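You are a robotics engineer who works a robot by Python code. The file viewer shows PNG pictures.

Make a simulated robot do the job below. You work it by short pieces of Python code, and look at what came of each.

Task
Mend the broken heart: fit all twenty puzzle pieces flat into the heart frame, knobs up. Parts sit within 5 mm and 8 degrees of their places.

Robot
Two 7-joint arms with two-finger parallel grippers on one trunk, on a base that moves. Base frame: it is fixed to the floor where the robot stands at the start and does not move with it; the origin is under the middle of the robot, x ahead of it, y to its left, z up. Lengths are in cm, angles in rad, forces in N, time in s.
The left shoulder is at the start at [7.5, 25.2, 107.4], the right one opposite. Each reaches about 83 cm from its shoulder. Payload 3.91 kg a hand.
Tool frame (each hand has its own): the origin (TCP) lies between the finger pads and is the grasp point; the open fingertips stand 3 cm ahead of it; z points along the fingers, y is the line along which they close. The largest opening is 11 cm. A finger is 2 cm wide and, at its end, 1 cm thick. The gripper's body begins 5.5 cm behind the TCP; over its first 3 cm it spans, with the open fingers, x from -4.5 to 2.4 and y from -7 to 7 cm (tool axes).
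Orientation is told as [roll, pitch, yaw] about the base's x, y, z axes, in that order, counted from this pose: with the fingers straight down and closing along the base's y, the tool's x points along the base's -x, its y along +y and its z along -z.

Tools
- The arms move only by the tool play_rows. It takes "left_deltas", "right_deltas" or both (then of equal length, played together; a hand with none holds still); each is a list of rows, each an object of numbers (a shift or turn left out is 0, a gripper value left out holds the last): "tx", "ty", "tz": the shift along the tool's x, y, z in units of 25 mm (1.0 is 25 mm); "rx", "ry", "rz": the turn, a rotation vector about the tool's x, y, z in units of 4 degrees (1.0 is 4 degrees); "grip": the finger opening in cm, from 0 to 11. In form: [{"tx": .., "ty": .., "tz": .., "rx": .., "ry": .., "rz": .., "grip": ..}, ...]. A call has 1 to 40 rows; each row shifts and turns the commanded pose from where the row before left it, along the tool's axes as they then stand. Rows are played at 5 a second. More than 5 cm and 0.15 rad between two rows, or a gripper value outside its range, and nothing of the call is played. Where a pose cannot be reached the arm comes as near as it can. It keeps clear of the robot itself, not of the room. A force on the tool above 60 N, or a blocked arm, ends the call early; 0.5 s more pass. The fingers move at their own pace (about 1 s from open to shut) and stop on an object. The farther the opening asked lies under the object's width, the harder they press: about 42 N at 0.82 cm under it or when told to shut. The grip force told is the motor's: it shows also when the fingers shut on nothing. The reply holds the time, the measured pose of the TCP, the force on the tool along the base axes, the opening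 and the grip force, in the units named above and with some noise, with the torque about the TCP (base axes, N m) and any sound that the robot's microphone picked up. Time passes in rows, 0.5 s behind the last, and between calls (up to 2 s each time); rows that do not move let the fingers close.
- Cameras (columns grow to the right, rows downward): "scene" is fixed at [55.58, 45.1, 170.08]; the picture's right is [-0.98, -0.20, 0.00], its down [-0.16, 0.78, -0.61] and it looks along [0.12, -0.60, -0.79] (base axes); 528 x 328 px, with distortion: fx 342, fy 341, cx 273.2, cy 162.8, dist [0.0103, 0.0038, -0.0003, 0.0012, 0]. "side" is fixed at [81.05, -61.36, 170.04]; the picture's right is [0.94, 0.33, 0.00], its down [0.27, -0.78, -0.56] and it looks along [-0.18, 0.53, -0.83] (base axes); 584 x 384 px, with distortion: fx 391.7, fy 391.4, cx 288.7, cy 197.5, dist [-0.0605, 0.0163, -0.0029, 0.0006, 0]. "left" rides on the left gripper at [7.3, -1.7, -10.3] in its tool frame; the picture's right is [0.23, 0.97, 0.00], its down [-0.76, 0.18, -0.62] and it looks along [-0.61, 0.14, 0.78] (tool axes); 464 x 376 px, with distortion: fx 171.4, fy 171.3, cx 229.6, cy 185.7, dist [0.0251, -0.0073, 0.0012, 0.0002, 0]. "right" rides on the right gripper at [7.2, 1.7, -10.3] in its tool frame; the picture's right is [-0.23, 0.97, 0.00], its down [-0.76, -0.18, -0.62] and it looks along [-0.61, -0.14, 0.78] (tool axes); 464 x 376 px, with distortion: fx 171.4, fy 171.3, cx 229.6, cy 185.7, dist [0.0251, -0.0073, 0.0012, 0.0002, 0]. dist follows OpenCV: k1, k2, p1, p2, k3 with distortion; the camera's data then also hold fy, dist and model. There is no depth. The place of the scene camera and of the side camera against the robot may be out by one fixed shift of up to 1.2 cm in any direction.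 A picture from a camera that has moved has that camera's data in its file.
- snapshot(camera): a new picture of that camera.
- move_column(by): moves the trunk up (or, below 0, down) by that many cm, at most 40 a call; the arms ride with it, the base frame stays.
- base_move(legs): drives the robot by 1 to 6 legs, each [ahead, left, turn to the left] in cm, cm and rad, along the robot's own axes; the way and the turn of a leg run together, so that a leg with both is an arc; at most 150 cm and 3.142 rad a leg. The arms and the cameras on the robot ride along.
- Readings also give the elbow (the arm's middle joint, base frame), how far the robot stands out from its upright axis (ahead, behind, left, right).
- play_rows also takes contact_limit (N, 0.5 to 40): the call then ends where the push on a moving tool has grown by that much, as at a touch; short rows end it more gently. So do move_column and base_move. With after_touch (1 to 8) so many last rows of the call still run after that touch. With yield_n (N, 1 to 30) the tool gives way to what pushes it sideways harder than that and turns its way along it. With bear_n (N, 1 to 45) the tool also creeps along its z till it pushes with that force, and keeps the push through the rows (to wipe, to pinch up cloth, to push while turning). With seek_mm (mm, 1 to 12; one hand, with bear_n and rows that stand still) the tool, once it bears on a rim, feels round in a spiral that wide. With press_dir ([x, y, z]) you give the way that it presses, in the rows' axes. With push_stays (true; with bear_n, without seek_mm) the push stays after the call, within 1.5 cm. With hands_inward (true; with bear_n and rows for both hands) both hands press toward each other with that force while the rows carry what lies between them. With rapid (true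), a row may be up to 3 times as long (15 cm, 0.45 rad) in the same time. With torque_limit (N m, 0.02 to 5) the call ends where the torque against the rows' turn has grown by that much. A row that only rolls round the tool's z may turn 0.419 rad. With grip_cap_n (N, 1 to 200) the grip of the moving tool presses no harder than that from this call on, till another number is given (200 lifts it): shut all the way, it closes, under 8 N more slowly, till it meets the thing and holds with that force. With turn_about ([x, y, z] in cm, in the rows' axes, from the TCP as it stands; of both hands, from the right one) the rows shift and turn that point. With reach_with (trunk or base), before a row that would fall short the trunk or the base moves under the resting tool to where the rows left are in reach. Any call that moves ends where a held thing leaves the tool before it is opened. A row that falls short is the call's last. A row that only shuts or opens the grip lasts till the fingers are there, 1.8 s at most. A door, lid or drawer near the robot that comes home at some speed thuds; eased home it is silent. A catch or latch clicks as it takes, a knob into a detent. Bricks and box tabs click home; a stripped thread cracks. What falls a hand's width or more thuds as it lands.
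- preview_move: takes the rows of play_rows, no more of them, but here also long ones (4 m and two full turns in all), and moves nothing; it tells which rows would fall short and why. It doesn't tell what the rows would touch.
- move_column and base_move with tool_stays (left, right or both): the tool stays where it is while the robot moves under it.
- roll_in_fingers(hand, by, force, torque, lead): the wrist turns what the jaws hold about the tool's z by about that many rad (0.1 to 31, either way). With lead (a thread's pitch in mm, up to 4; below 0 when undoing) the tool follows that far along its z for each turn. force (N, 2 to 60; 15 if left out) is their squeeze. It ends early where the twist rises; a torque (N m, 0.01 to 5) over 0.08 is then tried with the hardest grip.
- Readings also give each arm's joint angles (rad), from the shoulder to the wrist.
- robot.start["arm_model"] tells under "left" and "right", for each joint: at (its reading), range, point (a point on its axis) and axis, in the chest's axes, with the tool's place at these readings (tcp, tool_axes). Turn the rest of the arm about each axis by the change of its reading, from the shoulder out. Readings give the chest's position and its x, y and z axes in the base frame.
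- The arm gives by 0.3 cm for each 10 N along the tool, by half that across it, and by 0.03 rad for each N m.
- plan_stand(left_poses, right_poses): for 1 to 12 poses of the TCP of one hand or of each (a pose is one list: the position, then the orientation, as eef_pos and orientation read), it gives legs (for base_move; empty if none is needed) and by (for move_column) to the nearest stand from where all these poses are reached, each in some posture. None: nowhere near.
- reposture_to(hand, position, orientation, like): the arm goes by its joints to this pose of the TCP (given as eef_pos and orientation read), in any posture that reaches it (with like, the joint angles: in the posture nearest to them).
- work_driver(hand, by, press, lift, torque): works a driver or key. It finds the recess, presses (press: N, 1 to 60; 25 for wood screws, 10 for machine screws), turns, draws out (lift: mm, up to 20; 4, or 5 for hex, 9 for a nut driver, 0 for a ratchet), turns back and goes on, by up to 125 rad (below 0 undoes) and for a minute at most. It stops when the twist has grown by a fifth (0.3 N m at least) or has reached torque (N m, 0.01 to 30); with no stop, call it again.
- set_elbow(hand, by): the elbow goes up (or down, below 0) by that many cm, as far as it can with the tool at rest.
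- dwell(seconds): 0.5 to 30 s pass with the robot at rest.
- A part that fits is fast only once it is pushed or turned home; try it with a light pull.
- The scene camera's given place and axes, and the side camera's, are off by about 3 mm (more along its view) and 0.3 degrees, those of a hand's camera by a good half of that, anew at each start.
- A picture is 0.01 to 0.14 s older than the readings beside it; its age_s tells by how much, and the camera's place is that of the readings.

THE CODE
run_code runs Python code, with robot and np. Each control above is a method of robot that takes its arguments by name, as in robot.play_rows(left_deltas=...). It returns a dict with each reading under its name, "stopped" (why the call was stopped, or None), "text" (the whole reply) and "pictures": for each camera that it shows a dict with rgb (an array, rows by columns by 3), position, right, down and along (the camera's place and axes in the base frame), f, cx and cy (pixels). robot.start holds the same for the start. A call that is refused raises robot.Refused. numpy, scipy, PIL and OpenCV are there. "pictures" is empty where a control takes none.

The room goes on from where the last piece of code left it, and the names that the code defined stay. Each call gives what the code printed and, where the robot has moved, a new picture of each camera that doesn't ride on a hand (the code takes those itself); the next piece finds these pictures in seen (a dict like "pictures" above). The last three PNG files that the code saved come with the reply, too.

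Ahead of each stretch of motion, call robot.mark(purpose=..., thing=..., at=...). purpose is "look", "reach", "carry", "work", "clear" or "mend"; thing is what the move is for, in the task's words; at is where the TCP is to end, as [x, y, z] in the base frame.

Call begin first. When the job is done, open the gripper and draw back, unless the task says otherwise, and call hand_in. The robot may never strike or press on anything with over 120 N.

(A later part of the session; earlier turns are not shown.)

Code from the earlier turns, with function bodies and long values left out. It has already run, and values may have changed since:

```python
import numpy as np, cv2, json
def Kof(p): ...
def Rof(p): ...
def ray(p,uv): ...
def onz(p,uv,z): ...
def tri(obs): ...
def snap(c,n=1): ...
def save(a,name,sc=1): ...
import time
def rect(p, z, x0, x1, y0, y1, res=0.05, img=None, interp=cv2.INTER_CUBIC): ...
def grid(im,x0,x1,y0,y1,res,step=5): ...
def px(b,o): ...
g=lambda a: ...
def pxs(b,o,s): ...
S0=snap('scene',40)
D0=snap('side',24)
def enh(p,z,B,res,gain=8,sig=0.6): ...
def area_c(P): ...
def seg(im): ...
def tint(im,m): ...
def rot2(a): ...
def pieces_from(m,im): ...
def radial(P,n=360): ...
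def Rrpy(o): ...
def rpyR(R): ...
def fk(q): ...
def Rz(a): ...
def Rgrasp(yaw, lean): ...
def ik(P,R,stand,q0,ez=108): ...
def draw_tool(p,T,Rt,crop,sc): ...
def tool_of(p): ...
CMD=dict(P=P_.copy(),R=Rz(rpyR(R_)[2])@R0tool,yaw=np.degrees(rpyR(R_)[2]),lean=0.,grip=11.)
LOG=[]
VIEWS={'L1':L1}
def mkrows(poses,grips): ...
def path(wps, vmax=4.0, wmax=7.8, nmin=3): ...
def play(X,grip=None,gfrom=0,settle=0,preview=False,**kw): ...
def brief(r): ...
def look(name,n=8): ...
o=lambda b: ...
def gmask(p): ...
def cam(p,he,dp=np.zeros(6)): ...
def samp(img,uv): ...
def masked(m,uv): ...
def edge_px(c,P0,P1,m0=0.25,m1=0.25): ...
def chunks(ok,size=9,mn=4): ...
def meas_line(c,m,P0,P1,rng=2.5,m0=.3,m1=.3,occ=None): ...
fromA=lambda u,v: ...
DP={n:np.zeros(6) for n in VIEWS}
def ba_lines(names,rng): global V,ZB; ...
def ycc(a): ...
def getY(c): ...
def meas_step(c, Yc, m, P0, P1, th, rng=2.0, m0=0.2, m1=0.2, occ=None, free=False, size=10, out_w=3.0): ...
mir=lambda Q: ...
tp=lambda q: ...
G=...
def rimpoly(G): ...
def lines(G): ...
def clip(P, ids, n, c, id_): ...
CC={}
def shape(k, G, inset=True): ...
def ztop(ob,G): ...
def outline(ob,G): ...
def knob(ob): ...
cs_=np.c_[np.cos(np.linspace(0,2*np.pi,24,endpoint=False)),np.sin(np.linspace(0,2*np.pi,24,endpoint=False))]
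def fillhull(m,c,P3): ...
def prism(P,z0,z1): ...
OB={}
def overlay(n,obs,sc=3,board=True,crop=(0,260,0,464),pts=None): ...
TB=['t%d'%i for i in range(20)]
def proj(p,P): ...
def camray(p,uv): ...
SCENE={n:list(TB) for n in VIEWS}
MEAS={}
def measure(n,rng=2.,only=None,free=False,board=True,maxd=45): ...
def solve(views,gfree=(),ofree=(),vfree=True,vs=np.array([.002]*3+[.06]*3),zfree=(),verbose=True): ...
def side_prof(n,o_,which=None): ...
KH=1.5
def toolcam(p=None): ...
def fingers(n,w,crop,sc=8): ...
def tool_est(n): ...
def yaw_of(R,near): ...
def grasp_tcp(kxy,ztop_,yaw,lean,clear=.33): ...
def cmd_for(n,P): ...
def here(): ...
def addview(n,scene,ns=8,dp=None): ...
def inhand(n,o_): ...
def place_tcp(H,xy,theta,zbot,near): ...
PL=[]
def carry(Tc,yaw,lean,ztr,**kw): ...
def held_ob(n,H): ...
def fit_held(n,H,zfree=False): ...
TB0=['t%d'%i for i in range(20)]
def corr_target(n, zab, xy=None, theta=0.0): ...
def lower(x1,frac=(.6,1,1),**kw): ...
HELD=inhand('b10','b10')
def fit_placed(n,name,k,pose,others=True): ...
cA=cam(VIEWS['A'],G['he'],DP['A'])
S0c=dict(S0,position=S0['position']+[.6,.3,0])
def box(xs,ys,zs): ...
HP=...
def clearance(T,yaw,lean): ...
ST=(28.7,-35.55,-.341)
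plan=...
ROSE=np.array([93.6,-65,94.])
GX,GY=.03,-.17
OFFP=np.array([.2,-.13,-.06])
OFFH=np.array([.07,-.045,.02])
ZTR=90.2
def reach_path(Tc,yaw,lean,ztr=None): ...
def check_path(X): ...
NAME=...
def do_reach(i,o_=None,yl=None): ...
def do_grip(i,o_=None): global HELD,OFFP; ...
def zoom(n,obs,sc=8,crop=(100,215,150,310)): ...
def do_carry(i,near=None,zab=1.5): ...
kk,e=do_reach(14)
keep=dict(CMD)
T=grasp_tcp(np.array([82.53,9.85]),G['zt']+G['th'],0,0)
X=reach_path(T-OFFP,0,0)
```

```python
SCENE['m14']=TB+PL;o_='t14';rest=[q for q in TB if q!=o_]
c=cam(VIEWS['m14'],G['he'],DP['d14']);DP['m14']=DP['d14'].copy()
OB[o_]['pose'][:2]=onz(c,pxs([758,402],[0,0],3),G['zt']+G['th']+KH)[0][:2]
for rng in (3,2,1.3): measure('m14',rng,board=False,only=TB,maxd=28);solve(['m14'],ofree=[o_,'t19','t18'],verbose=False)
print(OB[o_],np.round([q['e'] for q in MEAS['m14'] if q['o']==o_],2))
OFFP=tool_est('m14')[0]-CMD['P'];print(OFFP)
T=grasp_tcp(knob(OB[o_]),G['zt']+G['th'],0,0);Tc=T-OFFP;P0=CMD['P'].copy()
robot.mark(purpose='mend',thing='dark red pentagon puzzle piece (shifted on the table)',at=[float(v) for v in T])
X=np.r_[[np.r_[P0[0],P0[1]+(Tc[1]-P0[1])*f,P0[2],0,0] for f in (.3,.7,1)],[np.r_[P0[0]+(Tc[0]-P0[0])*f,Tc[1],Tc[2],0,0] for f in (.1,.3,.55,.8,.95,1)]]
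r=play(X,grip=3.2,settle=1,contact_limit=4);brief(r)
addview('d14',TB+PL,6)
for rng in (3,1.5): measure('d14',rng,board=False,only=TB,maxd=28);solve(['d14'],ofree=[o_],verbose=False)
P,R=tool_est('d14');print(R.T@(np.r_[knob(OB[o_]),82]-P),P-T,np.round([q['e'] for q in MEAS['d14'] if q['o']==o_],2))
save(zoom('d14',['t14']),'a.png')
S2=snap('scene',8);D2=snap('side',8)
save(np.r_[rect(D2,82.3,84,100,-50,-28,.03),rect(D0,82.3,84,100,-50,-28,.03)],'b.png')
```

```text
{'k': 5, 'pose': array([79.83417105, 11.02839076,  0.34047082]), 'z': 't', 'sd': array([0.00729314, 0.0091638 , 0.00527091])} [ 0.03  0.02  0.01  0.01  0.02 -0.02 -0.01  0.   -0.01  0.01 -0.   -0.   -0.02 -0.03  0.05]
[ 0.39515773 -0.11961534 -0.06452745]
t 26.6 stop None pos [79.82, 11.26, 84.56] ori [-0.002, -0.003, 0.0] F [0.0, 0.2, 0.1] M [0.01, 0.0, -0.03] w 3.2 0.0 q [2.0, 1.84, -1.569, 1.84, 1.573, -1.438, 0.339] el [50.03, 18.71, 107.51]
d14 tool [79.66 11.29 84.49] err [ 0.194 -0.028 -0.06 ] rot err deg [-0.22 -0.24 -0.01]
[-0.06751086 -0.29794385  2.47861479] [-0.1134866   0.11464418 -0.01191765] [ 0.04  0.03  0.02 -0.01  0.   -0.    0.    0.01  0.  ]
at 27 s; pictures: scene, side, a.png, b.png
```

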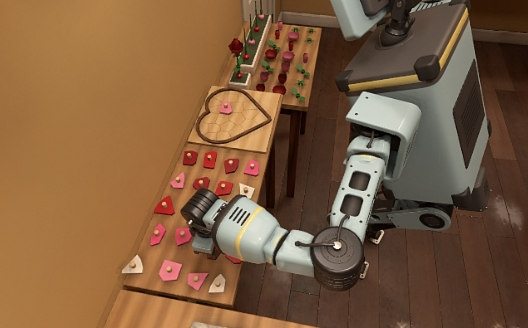

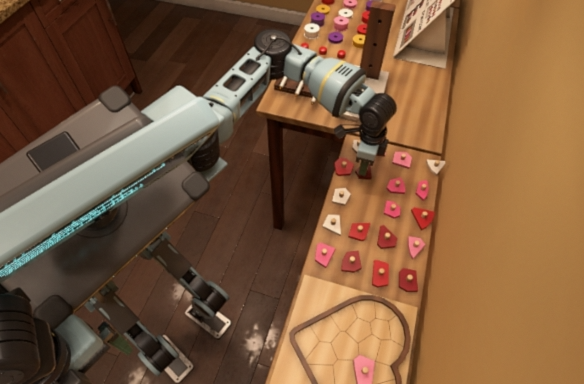

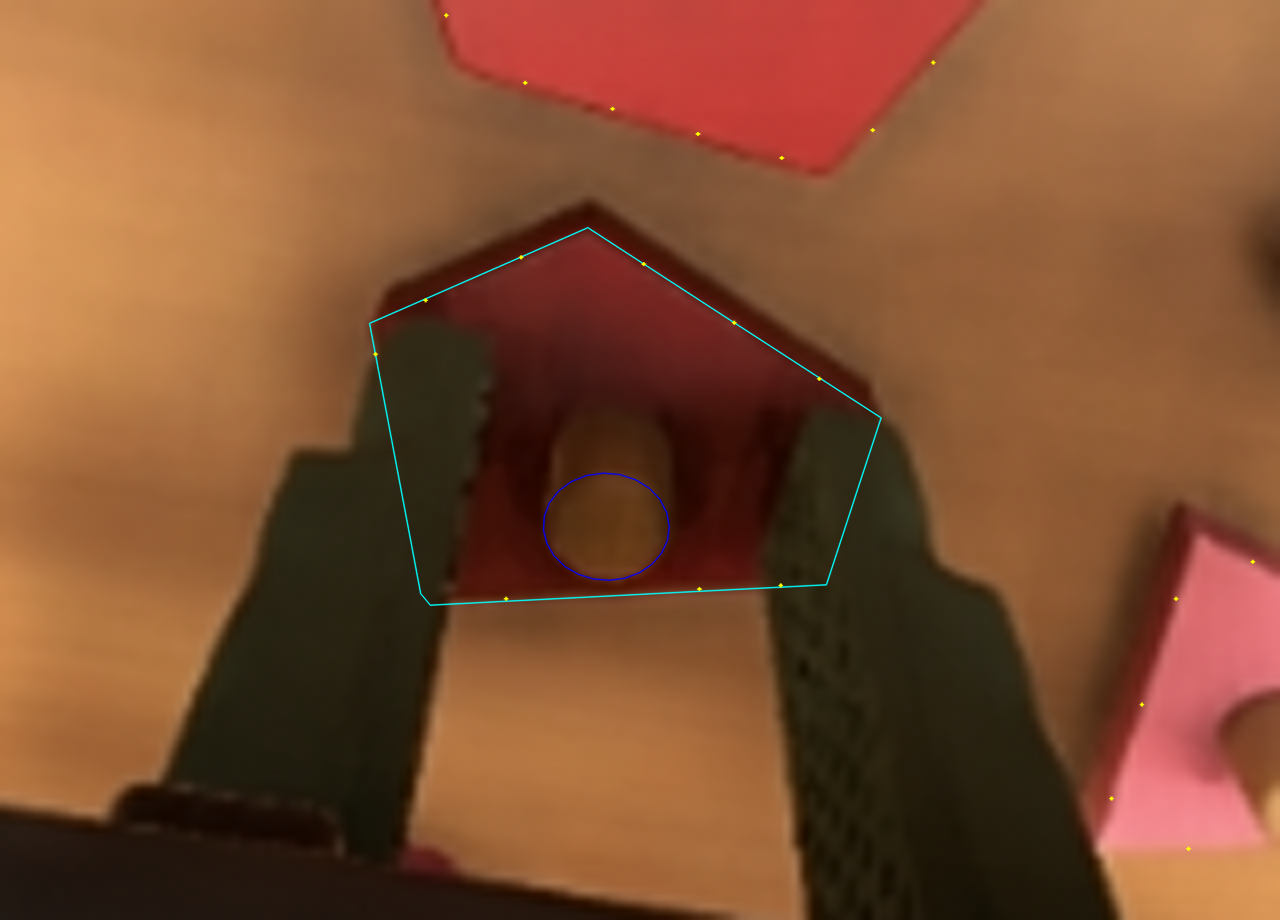

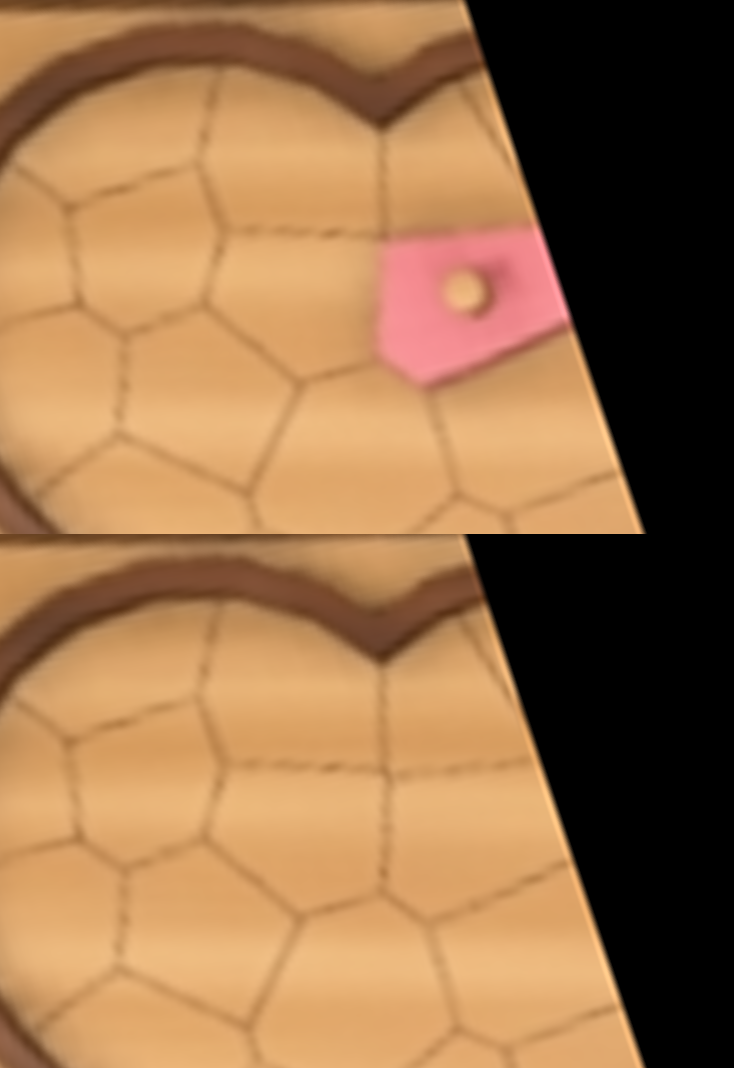

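```python
def sstep(u): u=np.clip(u,0,1);return .5-.5*np.cos(np.pi*u)
def arc(Tc,yaw,lean,ztr,vmax=3.8,wmax=8.0,ramp=4.,up=3.5,down=4,overlap=2):
    # rise, cross with soft ends, sink; the three overlap a little
    x0=here()[0];x1=np.r_[Tc,yaw,lean];d=x1-x0
    L=max(np.linalg.norm(d[:2])/vmax,np.linalg.norm(d[3:])/wmax);n=int(np.ceil(max(L+ramp,2*ramp-1)))
    k=np.arange(n)+.5;v=sstep(k/ramp)*sstep((n-k)/(ramp+.5))
    while v.sum()<L: n+=1;k=np.arange(n)+.5;v=sstep(k/ramp)*sstep((n-k)/(ramp+.5))
    s=np.r_[0,0,np.cumsum(v)/v.sum(),np.ones(max(down-overlap,0))];N=len(s);i=np.arange(1,N+1)
    X=x0+s[:,None]*d;X[:,2]=x0[2]+(ztr-x0[2])*sstep(i/up)+(x1[2]-ztr)*sstep((i-(N-down))/down)
    return X
def do_carry(i,near=None,zab=1.5,H=None):
    k=HELD['k'];near=CMD['yaw']-np.degrees(HELD['dth']+np.radians(CMD['yaw'])) if near is None else near
    T,y=place_tcp(HELD,CC[k],0,G['zb']+zab,near);X=arc(T-OFFH,y,CMD['lean'],T[2]-zab+4.2,down=4,overlap=1)
    cl=check_path(X);pv=play(X,preview=True)['text'];print('carry',i,'rows',len(X),'yaw',round(y),'clear',cl,pv)
    assert cl.min()>1.2 and 'every row is in reach' in pv
    robot.mark(purpose='carry',thing=NAME[i]+' puzzle piece to its place in the heart frame',at=[float(v) for v in T-[0,0,zab]])
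    r=play(X,settle=2);brief(r);assert r['stopped'] is None
    n='a%d'%i;addview(n,[]);fit_held(n,HELD);print('tool-cmd',(tool_est(n)[0]-CMD['P']).round(3))
    return X
OFFP=np.array([.25,-.1,-.06])
do_grip(14);save(zoom('g14',['g14']),'b.png')
X=do_carry(14);print(X.round(1));save(zoom('a14',['a14']+PL,7,(80,230,130,330)),'c.png')
```

```text
grip 1.15 25.5 [0.5, 1.0, 0.0]
g14 tool [79.67 11.31 84.5 ] err [ 0.2   -0.012 -0.051] rot err deg [-0.19 -0.22 -0.01]
g14 obs 78 DP [ 0.09 -0.14  0.  ] [ 0.06  0.   -0.04] tool-cmd [ 0.28  0.01 -0.07] held [ 0.09 -0.16] 19.0 -4.12 moved [0.009 0.157 0.001] res [-0.0, 0.0, -0.0, 0.01, -0.0, -0.0, 0.0, 0.0, -0.01]
carry 14 rows 23 yaw -19 clear [ 5.  16.9] every row is in reach
t 33.0 stop None pos [92.26, -36.77, 87.18] ori [-0.003, -0.001, -0.331] F [0.5, 0.3, 0.1] M [-0.01, -0.04, -0.03] w 1.15 25.7 q [2.023, 0.565, -1.466, 1.401, 1.485, -1.607, 0.836] el [77.47, -9.51, 105.36]
a14 tool [ 92.13 -36.85  87.1 ] err [ 0.244 -0.174 -0.038] rot err deg [-0.23  0.11 -0.09]
a14 DP [-0.03 -0.17  0.06] [ 0.   -0.09  0.05] | slip [-0.024 -0.011] 0.16 0.0 | off place [ 0.186 -0.23 ] 0.13 above floor 1.51 sd [0.008 0.009 0.008] res [0.02, -0.01, -0.01, 0.0, 0.0, 0.0, 0.02, 0.0]
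tool-cmd [ 0.28  -0.264  0.032]
[[ 79.5  11.3  85.6   0.    0. ]
 [ 79.5  11.3  87.8   0.    0. ]
 [ 79.5  11.2  89.6  -0.1   0. ]
 [ 79.8  10.1  89.9  -0.5   0. ]
 [ 80.4   7.7  89.9  -1.4   0. ]
 [ 81.3   4.3  89.9  -2.8   0. ]
 [ 82.2   0.8  89.9  -4.1   0. ]
 [ 83.1  -2.6  89.9  -5.5   0. ]
 [ 84.   -6.1  89.9  -6.9   0. ]
 [ 84.9  -9.6  89.9  -8.3   0. ]
 [ 85.8 -13.1  89.9  -9.7   0. ]
 [ 86.7 -16.6  89.9 -11.    0. ]
 [ 87.6 -20.1  89.9 -12.4   0. ]
 [ 88.5 -23.6  89.9 -13.8   0. ]
 [ 89.4 -27.1  89.9 -15.2   0. ]
 [ 90.3 -30.6  89.9 -16.5   0. ]
 [ 91.1 -33.6  89.9 -17.8   0. ]
 [ 91.6 -35.7  89.9 -18.6   0. ]
 [ 91.9 -36.6  89.9 -18.9   0. ]
 [ 91.9 -36.7  89.5 -19.    0. ]
 [ 91.9 -36.7  88.5 -19.    0. ]
 [ 91.9 -36.7  87.5 -19.    0. ]
 [ 91.9 -36.7  87.1 -19.    0. ]]
at 33 s; pictures: scene, side, b.png, c.png
```

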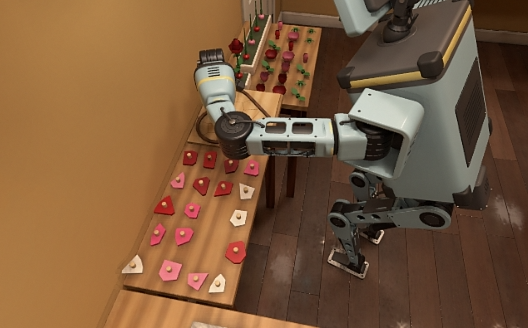

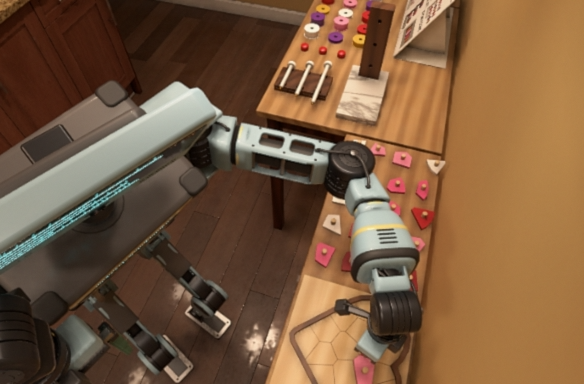

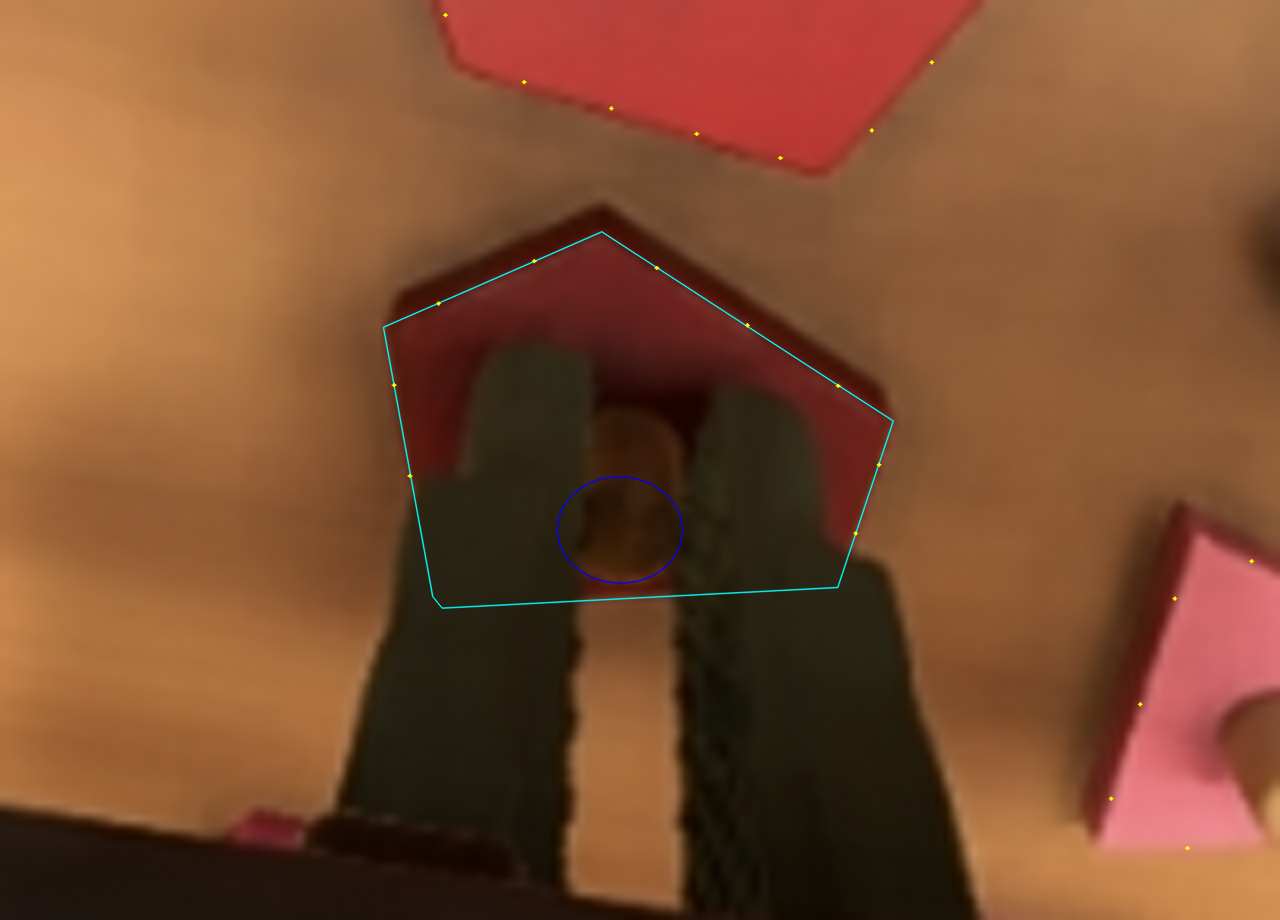

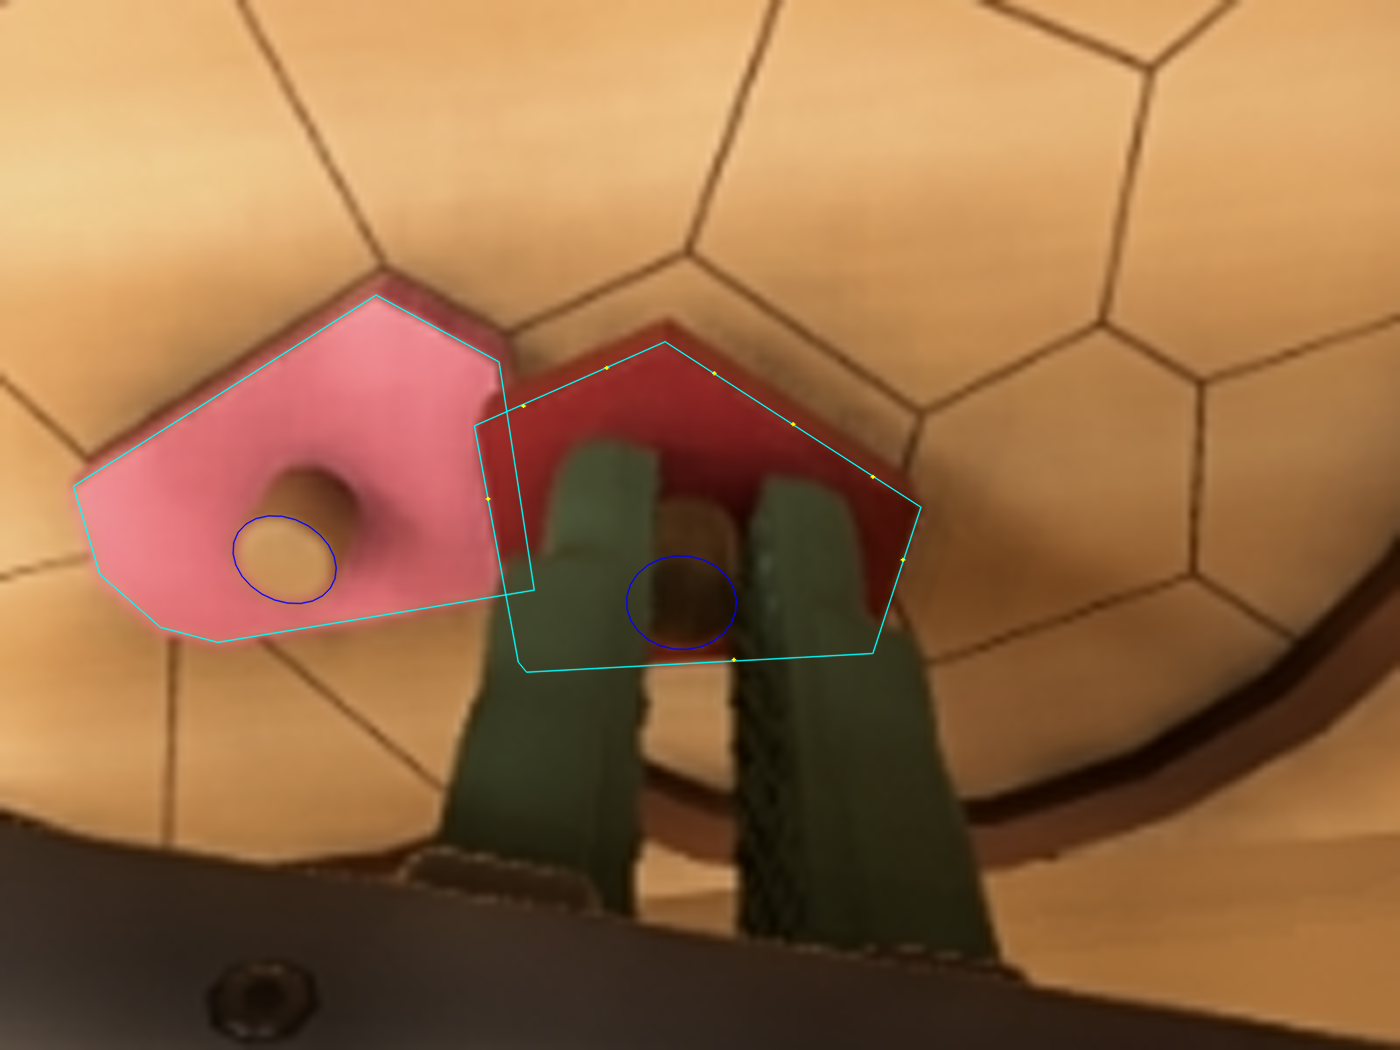

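```python
measure('a14',1.5,only=PL,maxd=25);measure('r10',1.5,only=PL,maxd=25)
keep=dict(OB['f10']);OB['f10']['z']=float(G['zb'])
solve(['a14','r10'],ofree=['f10'],zfree=['f10']);print(OB['f10'],G['zb'],OB['f10']['pose'][:2]-CC[9],np.degrees(OB['f10']['pose'][2]));print(np.round([q['e'] for q in MEAS['a14'] if q['o']=='f10'],2))
OB['f10']['z']='b';solve(['a14'],ofree=['f10']);print(OB['f10']['pose'][:2]-CC[9],np.degrees(OB['f10']['pose'][2]),OB['f10']['sd']);print(np.round([q['e'] for q in MEAS['a14'] if q['o']=='f10'],2))
fit_held('a14',HELD)
X=lower(corr_target('a14',1.05),(.7,1));print(X.round(2))
r=play(X,settle=2,contact_limit=4);brief(r)
addview('b14',[]);fit_held('b14',HELD);print('tool-cmd',(tool_est('b14')[0]-CMD['P']).round(3))
save(zoom('b14',['b14']+PL,7,(80,230,130,330)),'c.png')
```

```text
{'a14': (151, 0.07), 'r10': (164, 0.07)} {}
{'k': 9, 'pose': array([ 91.93373499, -42.31235817,  -0.00605413]), 'z': 81.63398545342223, 'sd': array([0.01655837, 0.01567252, 0.00494253]), 'zsd': np.float64(0.028974836396075038)} 81.53390397016953 [-0.0240607  -0.00067095] -0.3468762462986987
[-0.02  0.01  0.02  0.   -0.04 -0.03 -0.01 -0.01 -0.02  0.  ]
{'a14': (151, 0.07)} {}
[ 0.04186395 -0.05121017] -0.20120540234258666 [0.01018065 0.02654134 0.006866  ]
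[-0.01  0.    0.01  0.   -0.07 -0.01  0.01  0.02  0.01 -0.  ]
a14 DP [-0.04 -0.2   0.05] [-0.   -0.09  0.04] | slip [-0.022 -0.012] 0.16 0.0 | off place [ 0.187 -0.231] 0.13 above floor 1.51 sd [0.008 0.009 0.008] res [0.02, -0.01, -0.01, 0.0, 0.0, 0.0, 0.02, 0.0]
[[ 91.76 -36.51  86.91 -19.05   0.  ]
 [ 91.7  -36.44  86.68 -19.08   0.  ]]
t 34.0 stop None pos [91.77, -36.7, 86.69] ori [-0.003, -0.001, -0.331] F [-0.4, -0.1, 0.4] M [-0.03, -0.01, -0.01] w 1.15 25.9 q [2.014, 0.576, -1.466, 1.421, 1.48, -1.602, 0.845] el [77.38, -9.4, 104.72]
b14 tool [ 91.84 -36.52  86.77] err [ 0.142 -0.073  0.095] rot err deg [-0.19  0.16  0.08]
b14 DP [-0.08 -0.19  0.02] [-0.02 -0.22 -0.08] | slip [-0.041 -0.009] 0.19 0.0 | off place [-0.146 -0.04 ] 0.17 above floor 1.06 sd [0.008 0.007 0.007] res [-0.01, -0.0, 0.02, 0.0, 0.0, 0.01, 0.0, -0.01]
tool-cmd [ 0.152 -0.307  0.042]
at 34 s; pictures: scene, side, c.png
```

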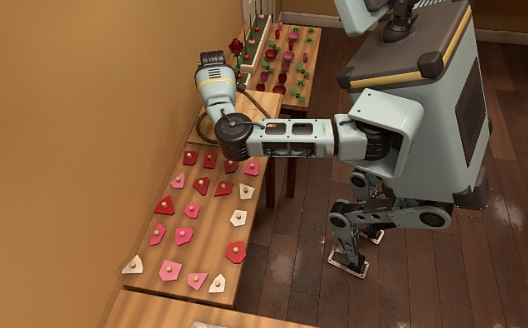

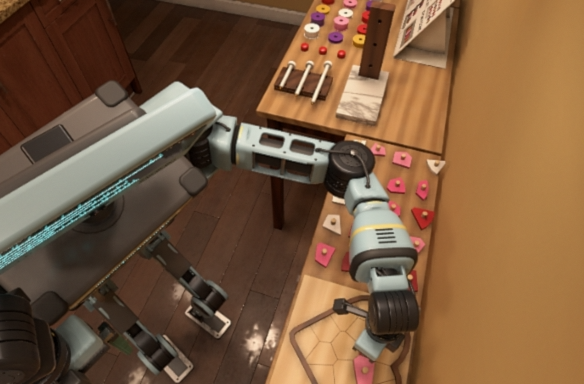

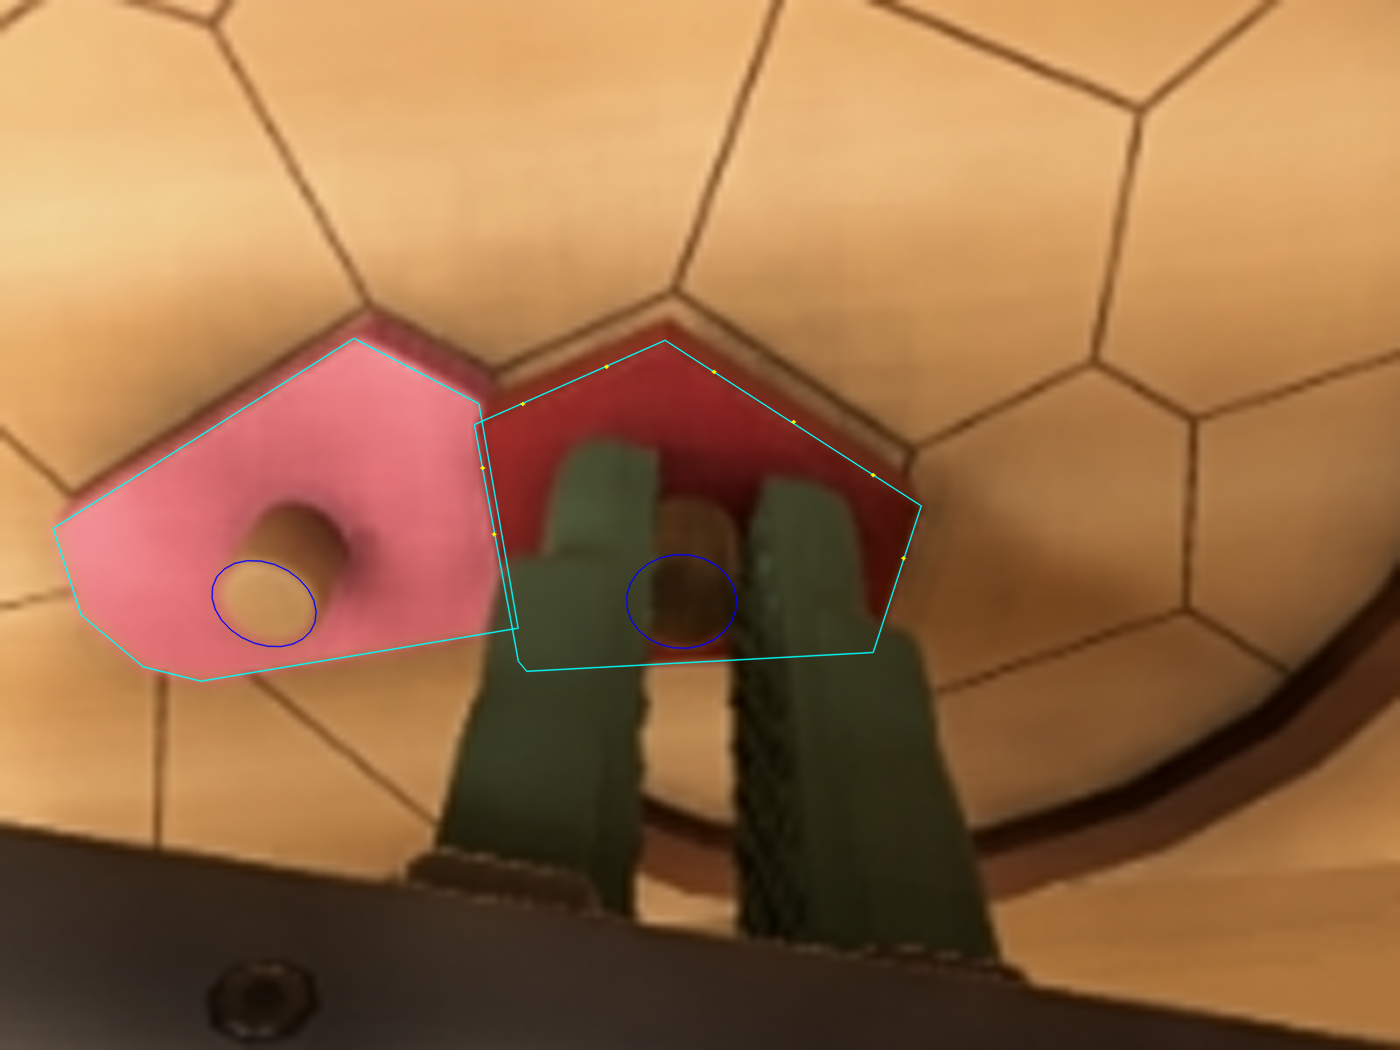

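```python
G['zt']-=.87-G['th'];G['th']=.87;G['pb']=.03
def ztop(ob,G): return (G['zt'] if ob['z']=='t' else G['zb']+G['pb'] if ob['z']=='b' else ob['z'])+G['th']
for rng in (1.3,): measure('g14',rng,board=False,only=TB+['g14'],maxd=28);solve(['g14'],ofree=['g14'],verbose=False)
HELD=inhand('g14','g14');print(HELD)
measure('a14',1.5,only=PL,maxd=25);measure('r10',1.5,only=PL,maxd=25);measure('b14',1.5,only=PL,maxd=25);solve(['a14','r10','b14'],ofree=['f10']);print(OB['f10']['pose'][:2]-CC[9],np.degrees(OB['f10']['pose'][2]))
fit_held('a14',HELD);fit_held('b14',HELD)
x1=corr_target('b14',.25);x0=here()[0];x1[:2]=x0[:2]+.5*(x1[:2]-x0[:2])
X=lower(x1,(.6,1,1));print(X.round(2))
r=play(X,settle=2,contact_limit=4);brief(r)
addview('c14',[]);fit_held('c14',HELD);print('tool-cmd',(tool_est('c14')[0]-CMD['P']).round(3))
save(zoom('c14',['c14']+PL,7,(80,230,130,330)),'c.png')
```

```text
{'k': 5, 'off': array([ 0.10140516, -0.152685  ]), 'dth': np.float64(0.3312154149898612), 'dz': np.float64(-4.187055163907758)}
{'a14': (155, 0.07), 'r10': (164, 0.07), 'b14': (147, 0.08)} {}
[-0.02217414  0.01682088] -0.1055948391808825
a14 DP [-0.04 -0.2   0.05] [-0.   -0.09  0.04] | slip [-0.009 -0.014] 0.26 0.0 | off place [ 0.209 -0.233] 0.24 above floor 1.45 sd [0.008 0.009 0.008] res [-0.01, -0.0, 0.0, 0.0, 0.0, 0.02, 0.0]
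b14 DP [-0.1  -0.22  0.01] [-0.03 -0.22 -0.09] | slip [-0.028 -0.012] 0.31 0.0 | off place [-0.124 -0.043] 0.3 above floor 0.99 sd [0.008 0.008 0.008] res [-0.01, -0.0, 0.01, 0.0, 0.0, 0.01, 0.0]
[[ 91.74 -36.43  86.43 -19.26   0.  ]
 [ 91.76 -36.42  86.18 -19.38   0.  ]
 [ 91.76 -36.42  85.93 -19.38   0.  ]]
t 35.2 stop None pos [91.91, -36.74, 85.97] ori [-0.005, 0.001, -0.34] F [0.6, -0.1, -0.7] M [-0.02, -0.04, -0.01] w 1.15 25.3 q [2.002, 0.576, -1.468, 1.419, 1.471, -1.592, 0.834] el [77.38, -9.36, 104.84]
c14 tool [ 91.8  -36.62  86.09] err [ 0.038 -0.201  0.154] rot err deg [-0.16  0.13 -0.16]
c14 DP [-0.11 -0.14  0.05] [ 0.02 -0.14 -0.1 ] | slip [-0.077 -0.024] 0.46 0.0 | off place [-0.181 -0.075] -0.06 above floor 0.29 sd [0.012 0.012 0.012] res [0.01, -0.0, 0.0, 0.0, -0.01]
tool-cmd [ 0.083 -0.35   0.075]
at 35 s; pictures: scene, side, c.png
```

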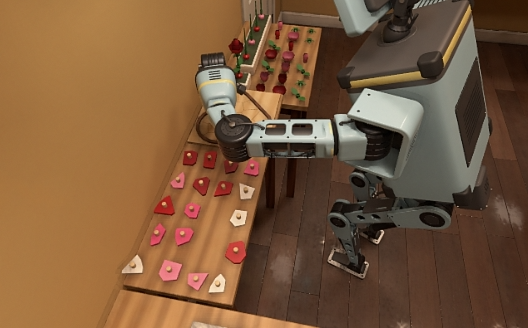

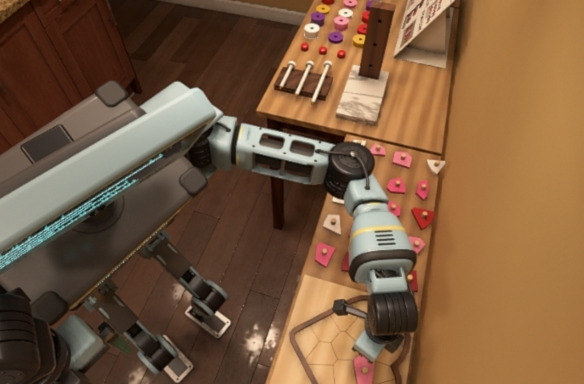

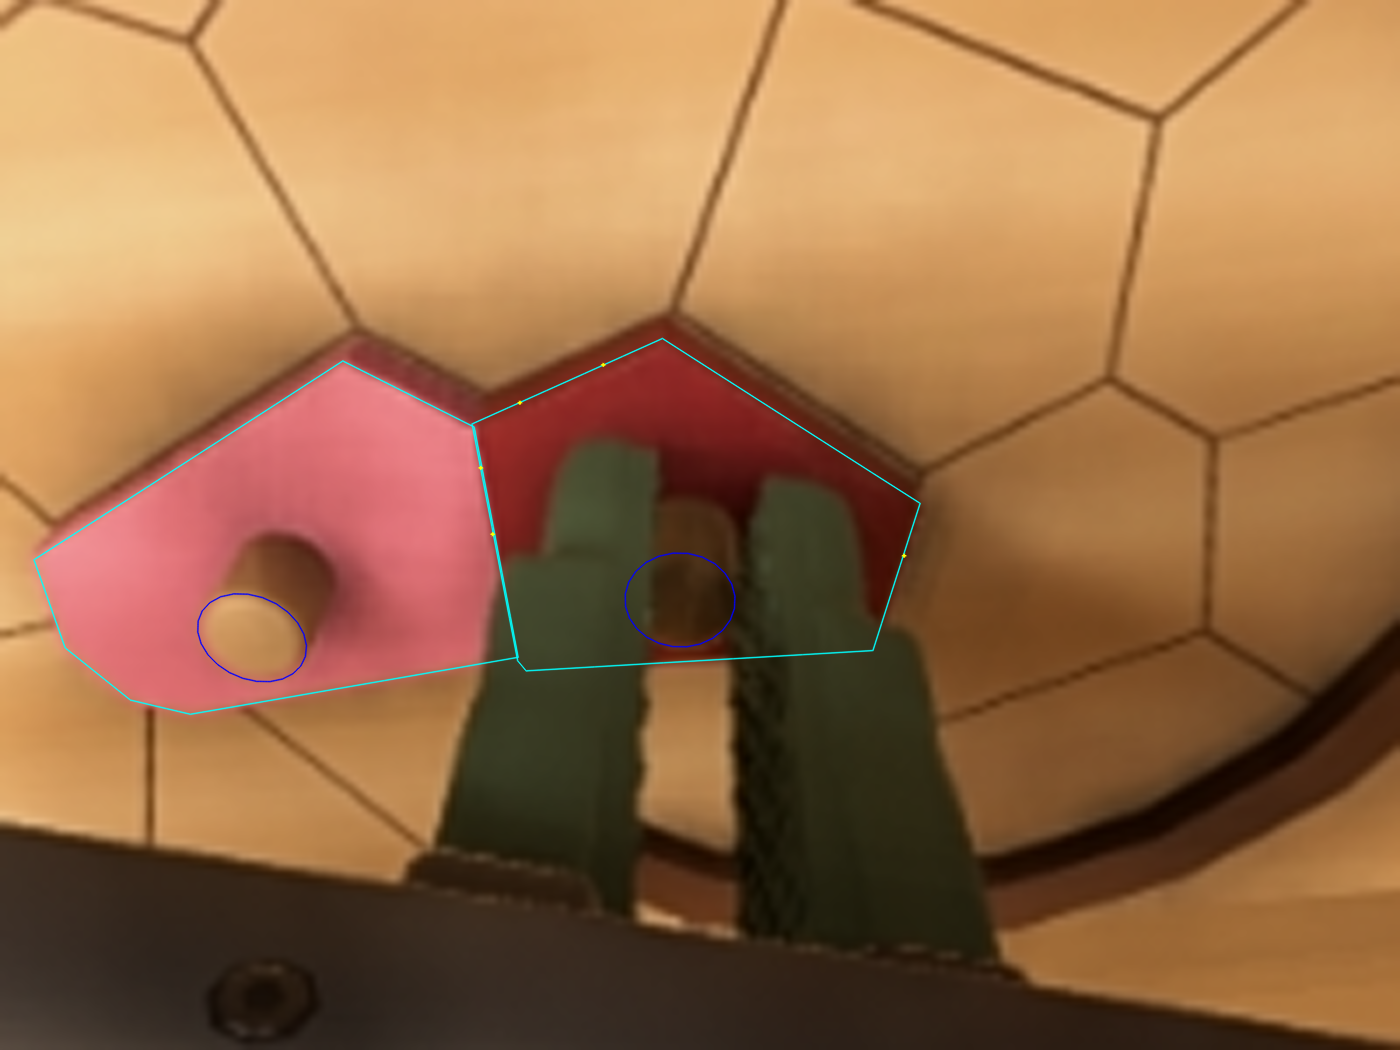

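```python
for n in ('a14','b14','c14'): measure(n,1.5,only=PL,maxd=25)
VS=['L1','A','B','h10','d10','a10','r10','m14','a14','b14']
for n in ('L1','A','B','h10','d10'): measure(n,1.5,only=[q for q in TB0 if q!='t14'])
measure('a10',1.5,only=[q for q in TB],maxd=30)
t=time.time();solve(VS,('he','zt','fr','d','d2','zb','hr','hl','V'),[q for q in TB0]+['f10'],vs=np.array([.0015]*3+[.06]*3));print(time.time()-t)
for n in ('g10','b10','c10','d14','g14','c14'): solve([n],verbose=False,ofree=[n] if n[0]=='g' else ())
def fkw(r):
    c=np.array(r['chest position']);A_=np.array(r['chest axes']).T;p,R,_,_=fk(r['left_joint angles']);return A_@p+c
for n in ('A','B','h10','d10','g10','a10','b10','c10','r10','m14','d14','g14','a14','b14','c14'):
    cm=VIEWS[n]['cmd'];rr=[r_ for c_,r_ in LOG if np.allclose(c_['P'],cm['P']) and c_['grip']==cm['grip']][-1]
    print(n,'vision',(tool_est(n)[0]-cm['P']).round(2),'given',(tool_of(VIEWS[n])[0]-cm['P']).round(2),'eef',(np.array(rr['left_eef_pos'])-cm['P']).round(2),'fk',(fkw(rr)-cm['P']).round(2),'chest',rr['chest position'],'DProt',np.degrees(DP[n][:3]).round(2))
```

```text
{'L1': (88, 0.06), 'A': (160, 0.06), 'B': (202, 0.06), 'h10': (153, 0.07), 'd10': (125, 0.09), 'a10': (158, 0.04), 'r10': (164, 0.06), 'm14': (95, 0.07), 'a14': (155, 0.03), 'b14': (152, 0.04)} {'he': ([-0.003, 0.002, 0.001, -0.012, -0.01, 0.001], [0.001, 0.001, 0.001, 0.044, 0.125, 0.153]), 'zt': (80.344, 0.194), 'fr': ([75.559, -39.642, 0.021], [0.076, 0.043, 0.001]), 'd': (0.071, 0.003), 'd2': (0.124, 0.006), 'zb': (81.569, 0.194), 'hr': (0.658, 0.008)}
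13.614653825759888
A vision [ 0.24 -0.03  0.01] given [ 0.21 -0.05  0.02] eef [ 0.32 -0.07 -0.1 ] fk [ 0.19 -0.01 -0.17] chest [34.48, -37.52, 108.07] DProt [-0.02  0.09 -0.08]
B vision [ 0.12 -0.16  0.1 ] given [ 0.11 -0.18 -0.04] eef [ 0.21 -0.23 -0.02] fk [ 0.08 -0.19  0.01] chest [34.47, -37.51, 108.08] DProt [ 0.    0.02 -0.1 ]
h10 vision [ 0.22 -0.2   0.03] given [ 0.2  -0.16  0.04] eef [ 0.18 -0.14 -0.01] fk [ 0.28 -0.35 -0.05] chest [34.6, -37.61, 107.92] DProt [-0.09  0.04  0.01]
d10 vision [ 0.18 -0.18 -0.06] given [ 0.29 -0.18  0.01] eef [ 0.19 -0.21 -0.07] fk [ 0.19 -0.28 -0.23] chest [34.6, -37.6, 107.92] DProt [-0.    0.09  0.11]
g10 vision [ 0.16 -0.1  -0.04] given [ 0.14 -0.09  0.02] eef [ 0.21 -0.06 -0.05] fk [ 0.22 -0.11 -0.15] chest [34.6, -37.6, 107.92] DProt [-0.04  0.02 -0.06]
a10 vision [0.03 0.05 0.06] given [ 0.13 -0.07  0.12] eef [ 0.11 -0.11  0.03] fk [ 0.12 -0.11 -0.05] chest [34.6, -37.59, 107.91] DProt [0.03 0.1  0.03]
b10 vision [ 0.09 -0.04  0.07] given [ 0.04 -0.06  0.03] eef [ 0.06 -0.04 -0.08] fk [ 0.19 -0.09 -0.18] chest [34.6, -37.6, 107.91] DProt [ 0.02 -0.06 -0.  ]
c10 vision [ 0.05 -0.03  0.18] given [ 0.05 -0.06  0.15] eef [ 0.08 -0.13  0.12] fk [ 0.12 -0.21  0.02] chest [34.57, -37.6, 107.91] DProt [ 0.03 -0.02  0.  ]
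r10 vision [ 0.06 -0.    0.01] given [ 0.11 -0.04  0.05] eef [ 0.1  -0.09  0.05] fk [ 0.17 -0.1  -0.11] chest [34.6, -37.6, 107.91] DProt [ 0.12  0.08 -0.03]
m14 vision [ 0.35 -0.14 -0.03] given [ 0.3  -0.14  0.03] eef [ 0.39 -0.16 -0.13] fk [ 0.47 -0.25 -0.07] chest [34.63, -37.63, 107.63] DProt [-0.09 -0.12  0.05]
d14 vision [ 0.24 -0.03 -0.04] given [ 0.19 -0.03 -0.06] eef [ 0.35 -0.06  0.01] fk [ 0.31 -0.13 -0.12] chest [34.63, -37.63, 107.63] DProt [ 0.04 -0.14  0.02]
g14 vision [ 0.24 -0.02 -0.04] given [ 0.2  -0.01 -0.05] eef [ 0.35 -0.05  0.01] fk [ 0.28 -0.12 -0.12] chest [34.63, -37.63, 107.63] DProt [ 0.06 -0.04  0.04]
a14 vision [ 0.28 -0.2   0.04] given [ 0.24 -0.17 -0.04] eef [ 0.37 -0.1   0.04] fk [ 0.19 -0.13  0.01] chest [34.34, -37.43, 108.76] DProt [ 0.   -0.07  0.04]
b14 vision [ 0.15 -0.25  0.05] given [ 0.14 -0.07  0.1 ] eef [ 0.07 -0.26  0.01] fk [ 0.06 -0.13  0.05] chest [34.34, -37.43, 108.76] DProt [-0.05 -0.1  -0.01]
c14 vision [ 0.08 -0.29  0.09] given [ 0.04 -0.2   0.15] eef [ 0.15 -0.32  0.04] fk [ 0.03 -0.11  0.1 ] chest [34.34, -37.43, 108.76] DProt [-0.08 -0.04  0.03]
at 35 s; pictures: none, as the robot has not moved
```

```python
def fit_view(n,H,rngs=(2.5,1.4)):
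    SCENE[n]=TB+PL+[n]
    for rng in rngs:
        OB[n]=held_ob(n,H);measure(n,rng,only=PL,maxd=25);solve([n],verbose=False)
    OB[n]=held_ob(n,H);return len(MEAS[n])
def slip(n,H):
    keepM=MEAS[n];p0=OB[n]['pose'].copy()
    for rng in (2.,1.2): measure(n,rng,only=[n],board=False);solve([n],ofree=[n],vfree=False,verbose=False)
    s=OB[n]['pose']-p0;H2=inhand(n,n);e=[q['e'] for q in MEAS[n]];OB[n]['pose']=p0;MEAS[n]=keepM+MEAS[n]
    return s,H2,e
def report(n,tag=''):
    ob=OB[n];print(n,tag,'off place',(ob['pose'][:2]-CC[ob['k']]).round(3),np.degrees(ob['pose'][2]).round(2),'above floor %.2f'%(ob['z']-G['zb']-G['pb']),'tool-cmd',(tool_est(n)[0]-VIEWS[n]['cmd']['P']).round(2),'DP',DP[n][3:].round(2),'obs',len(MEAS[n]))
def corr_target(n,zab,xy=None,theta=0.):
    ob=OB[n];H=inhand(n,n);Pe,Re=tool_est(n);c=VIEWS[n]['cmd'];ye=yaw_of(Re,c['yaw'])
    T,y=place_tcp(H,CC[ob['k']] if xy is None else xy,theta,G['zb']+G['pb']+zab,ye)
    return np.r_[c['P']+T-Pe,c['yaw']+y-ye,c['lean']]
HELD=inhand('g14','g14');fit_view('c14',HELD);report('c14')
X=lower(corr_target('c14',-.02),(1,1));print(X.round(2))
r=play(X,settle=1,contact_limit=5);brief(r)
addview('e14',[]);fit_view('e14',HELD);report('e14')
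```

```text
c14  off place [-0.098 -0.051] -0.6 above floor 0.25 tool-cmd [ 0.08 -0.29  0.09] DP [ 0.03 -0.07 -0.08] obs 150
[[ 91.86 -36.37  85.8  -18.78   0.  ]
 [ 91.86 -36.37  85.66 -18.78   0.  ]]
t 36.0 stop None pos [91.98, -36.58, 85.68] ori [-0.004, -0.001, -0.33] F [0.6, 0.7, 1.2] M [0.03, -0.06, 0.02] w 1.15 25.1 q [1.997, 0.576, -1.47, 1.414, 1.466, -1.587, 0.84] el [77.32, -9.43, 104.53]
e14 tool [ 92.   -36.54  85.73] err [ 0.145 -0.168  0.071] rot err deg [-0.2   0.03 -0.3 ]
e14  off place [0.057 0.096] -0.07 above floor 0.00 tool-cmd [ 0.14 -0.19  0.11] DP [-0.02 -0.03  0.03] obs 144
at 36 s; pictures: scene, side
```

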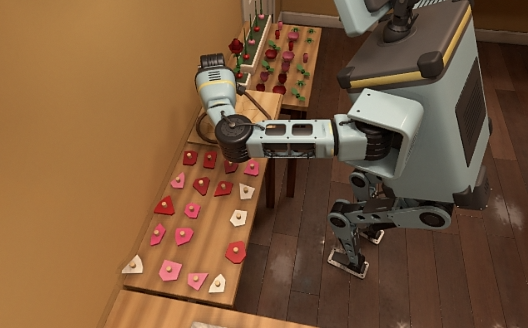

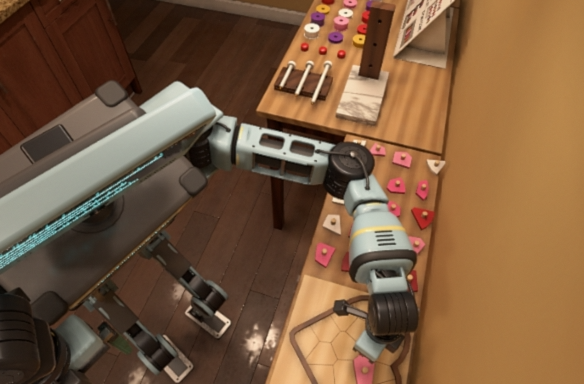

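```python
x1=corr_target('e14',0);x0=here()[0];x1[2]=x0[2];x1[:2]=x0[:2]+.8*(x1[:2]-x0[:2])
X=lower(x1,(.35,.7,1));print(X.round(2))
r=play(X,settle=0,contact_limit=5);brief(r)
addview('e14b',[]);fit_view('e14b',HELD);report('e14b')
```

```text
[[ 91.84 -36.4   85.66 -18.76   0.  ]
 [ 91.83 -36.42  85.66 -18.73   0.  ]
 [ 91.81 -36.45  85.66 -18.71   0.  ]]
t 36.8 stop None pos [92.01, -36.49, 85.71] ori [-0.004, 0.0, -0.33] F [1.0, 1.0, 3.3] M [0.03, -0.04, -0.02] w 1.15 25.6 q [1.997, 0.574, -1.468, 1.415, 1.466, -1.588, 0.841] el [77.32, -9.39, 104.3]
e14b tool [ 91.83 -36.53  85.83] err [ 0.016 -0.077  0.173] rot err deg [-0.19  0.02 -0.28]
e14b  off place [0.01  0.029] -0.05 above floor 0.00 tool-cmd [ 0.13 -0.18  0.11] DP [ 0.11 -0.1  -0.07] obs 141
at 37 s; pictures: scene, side
```

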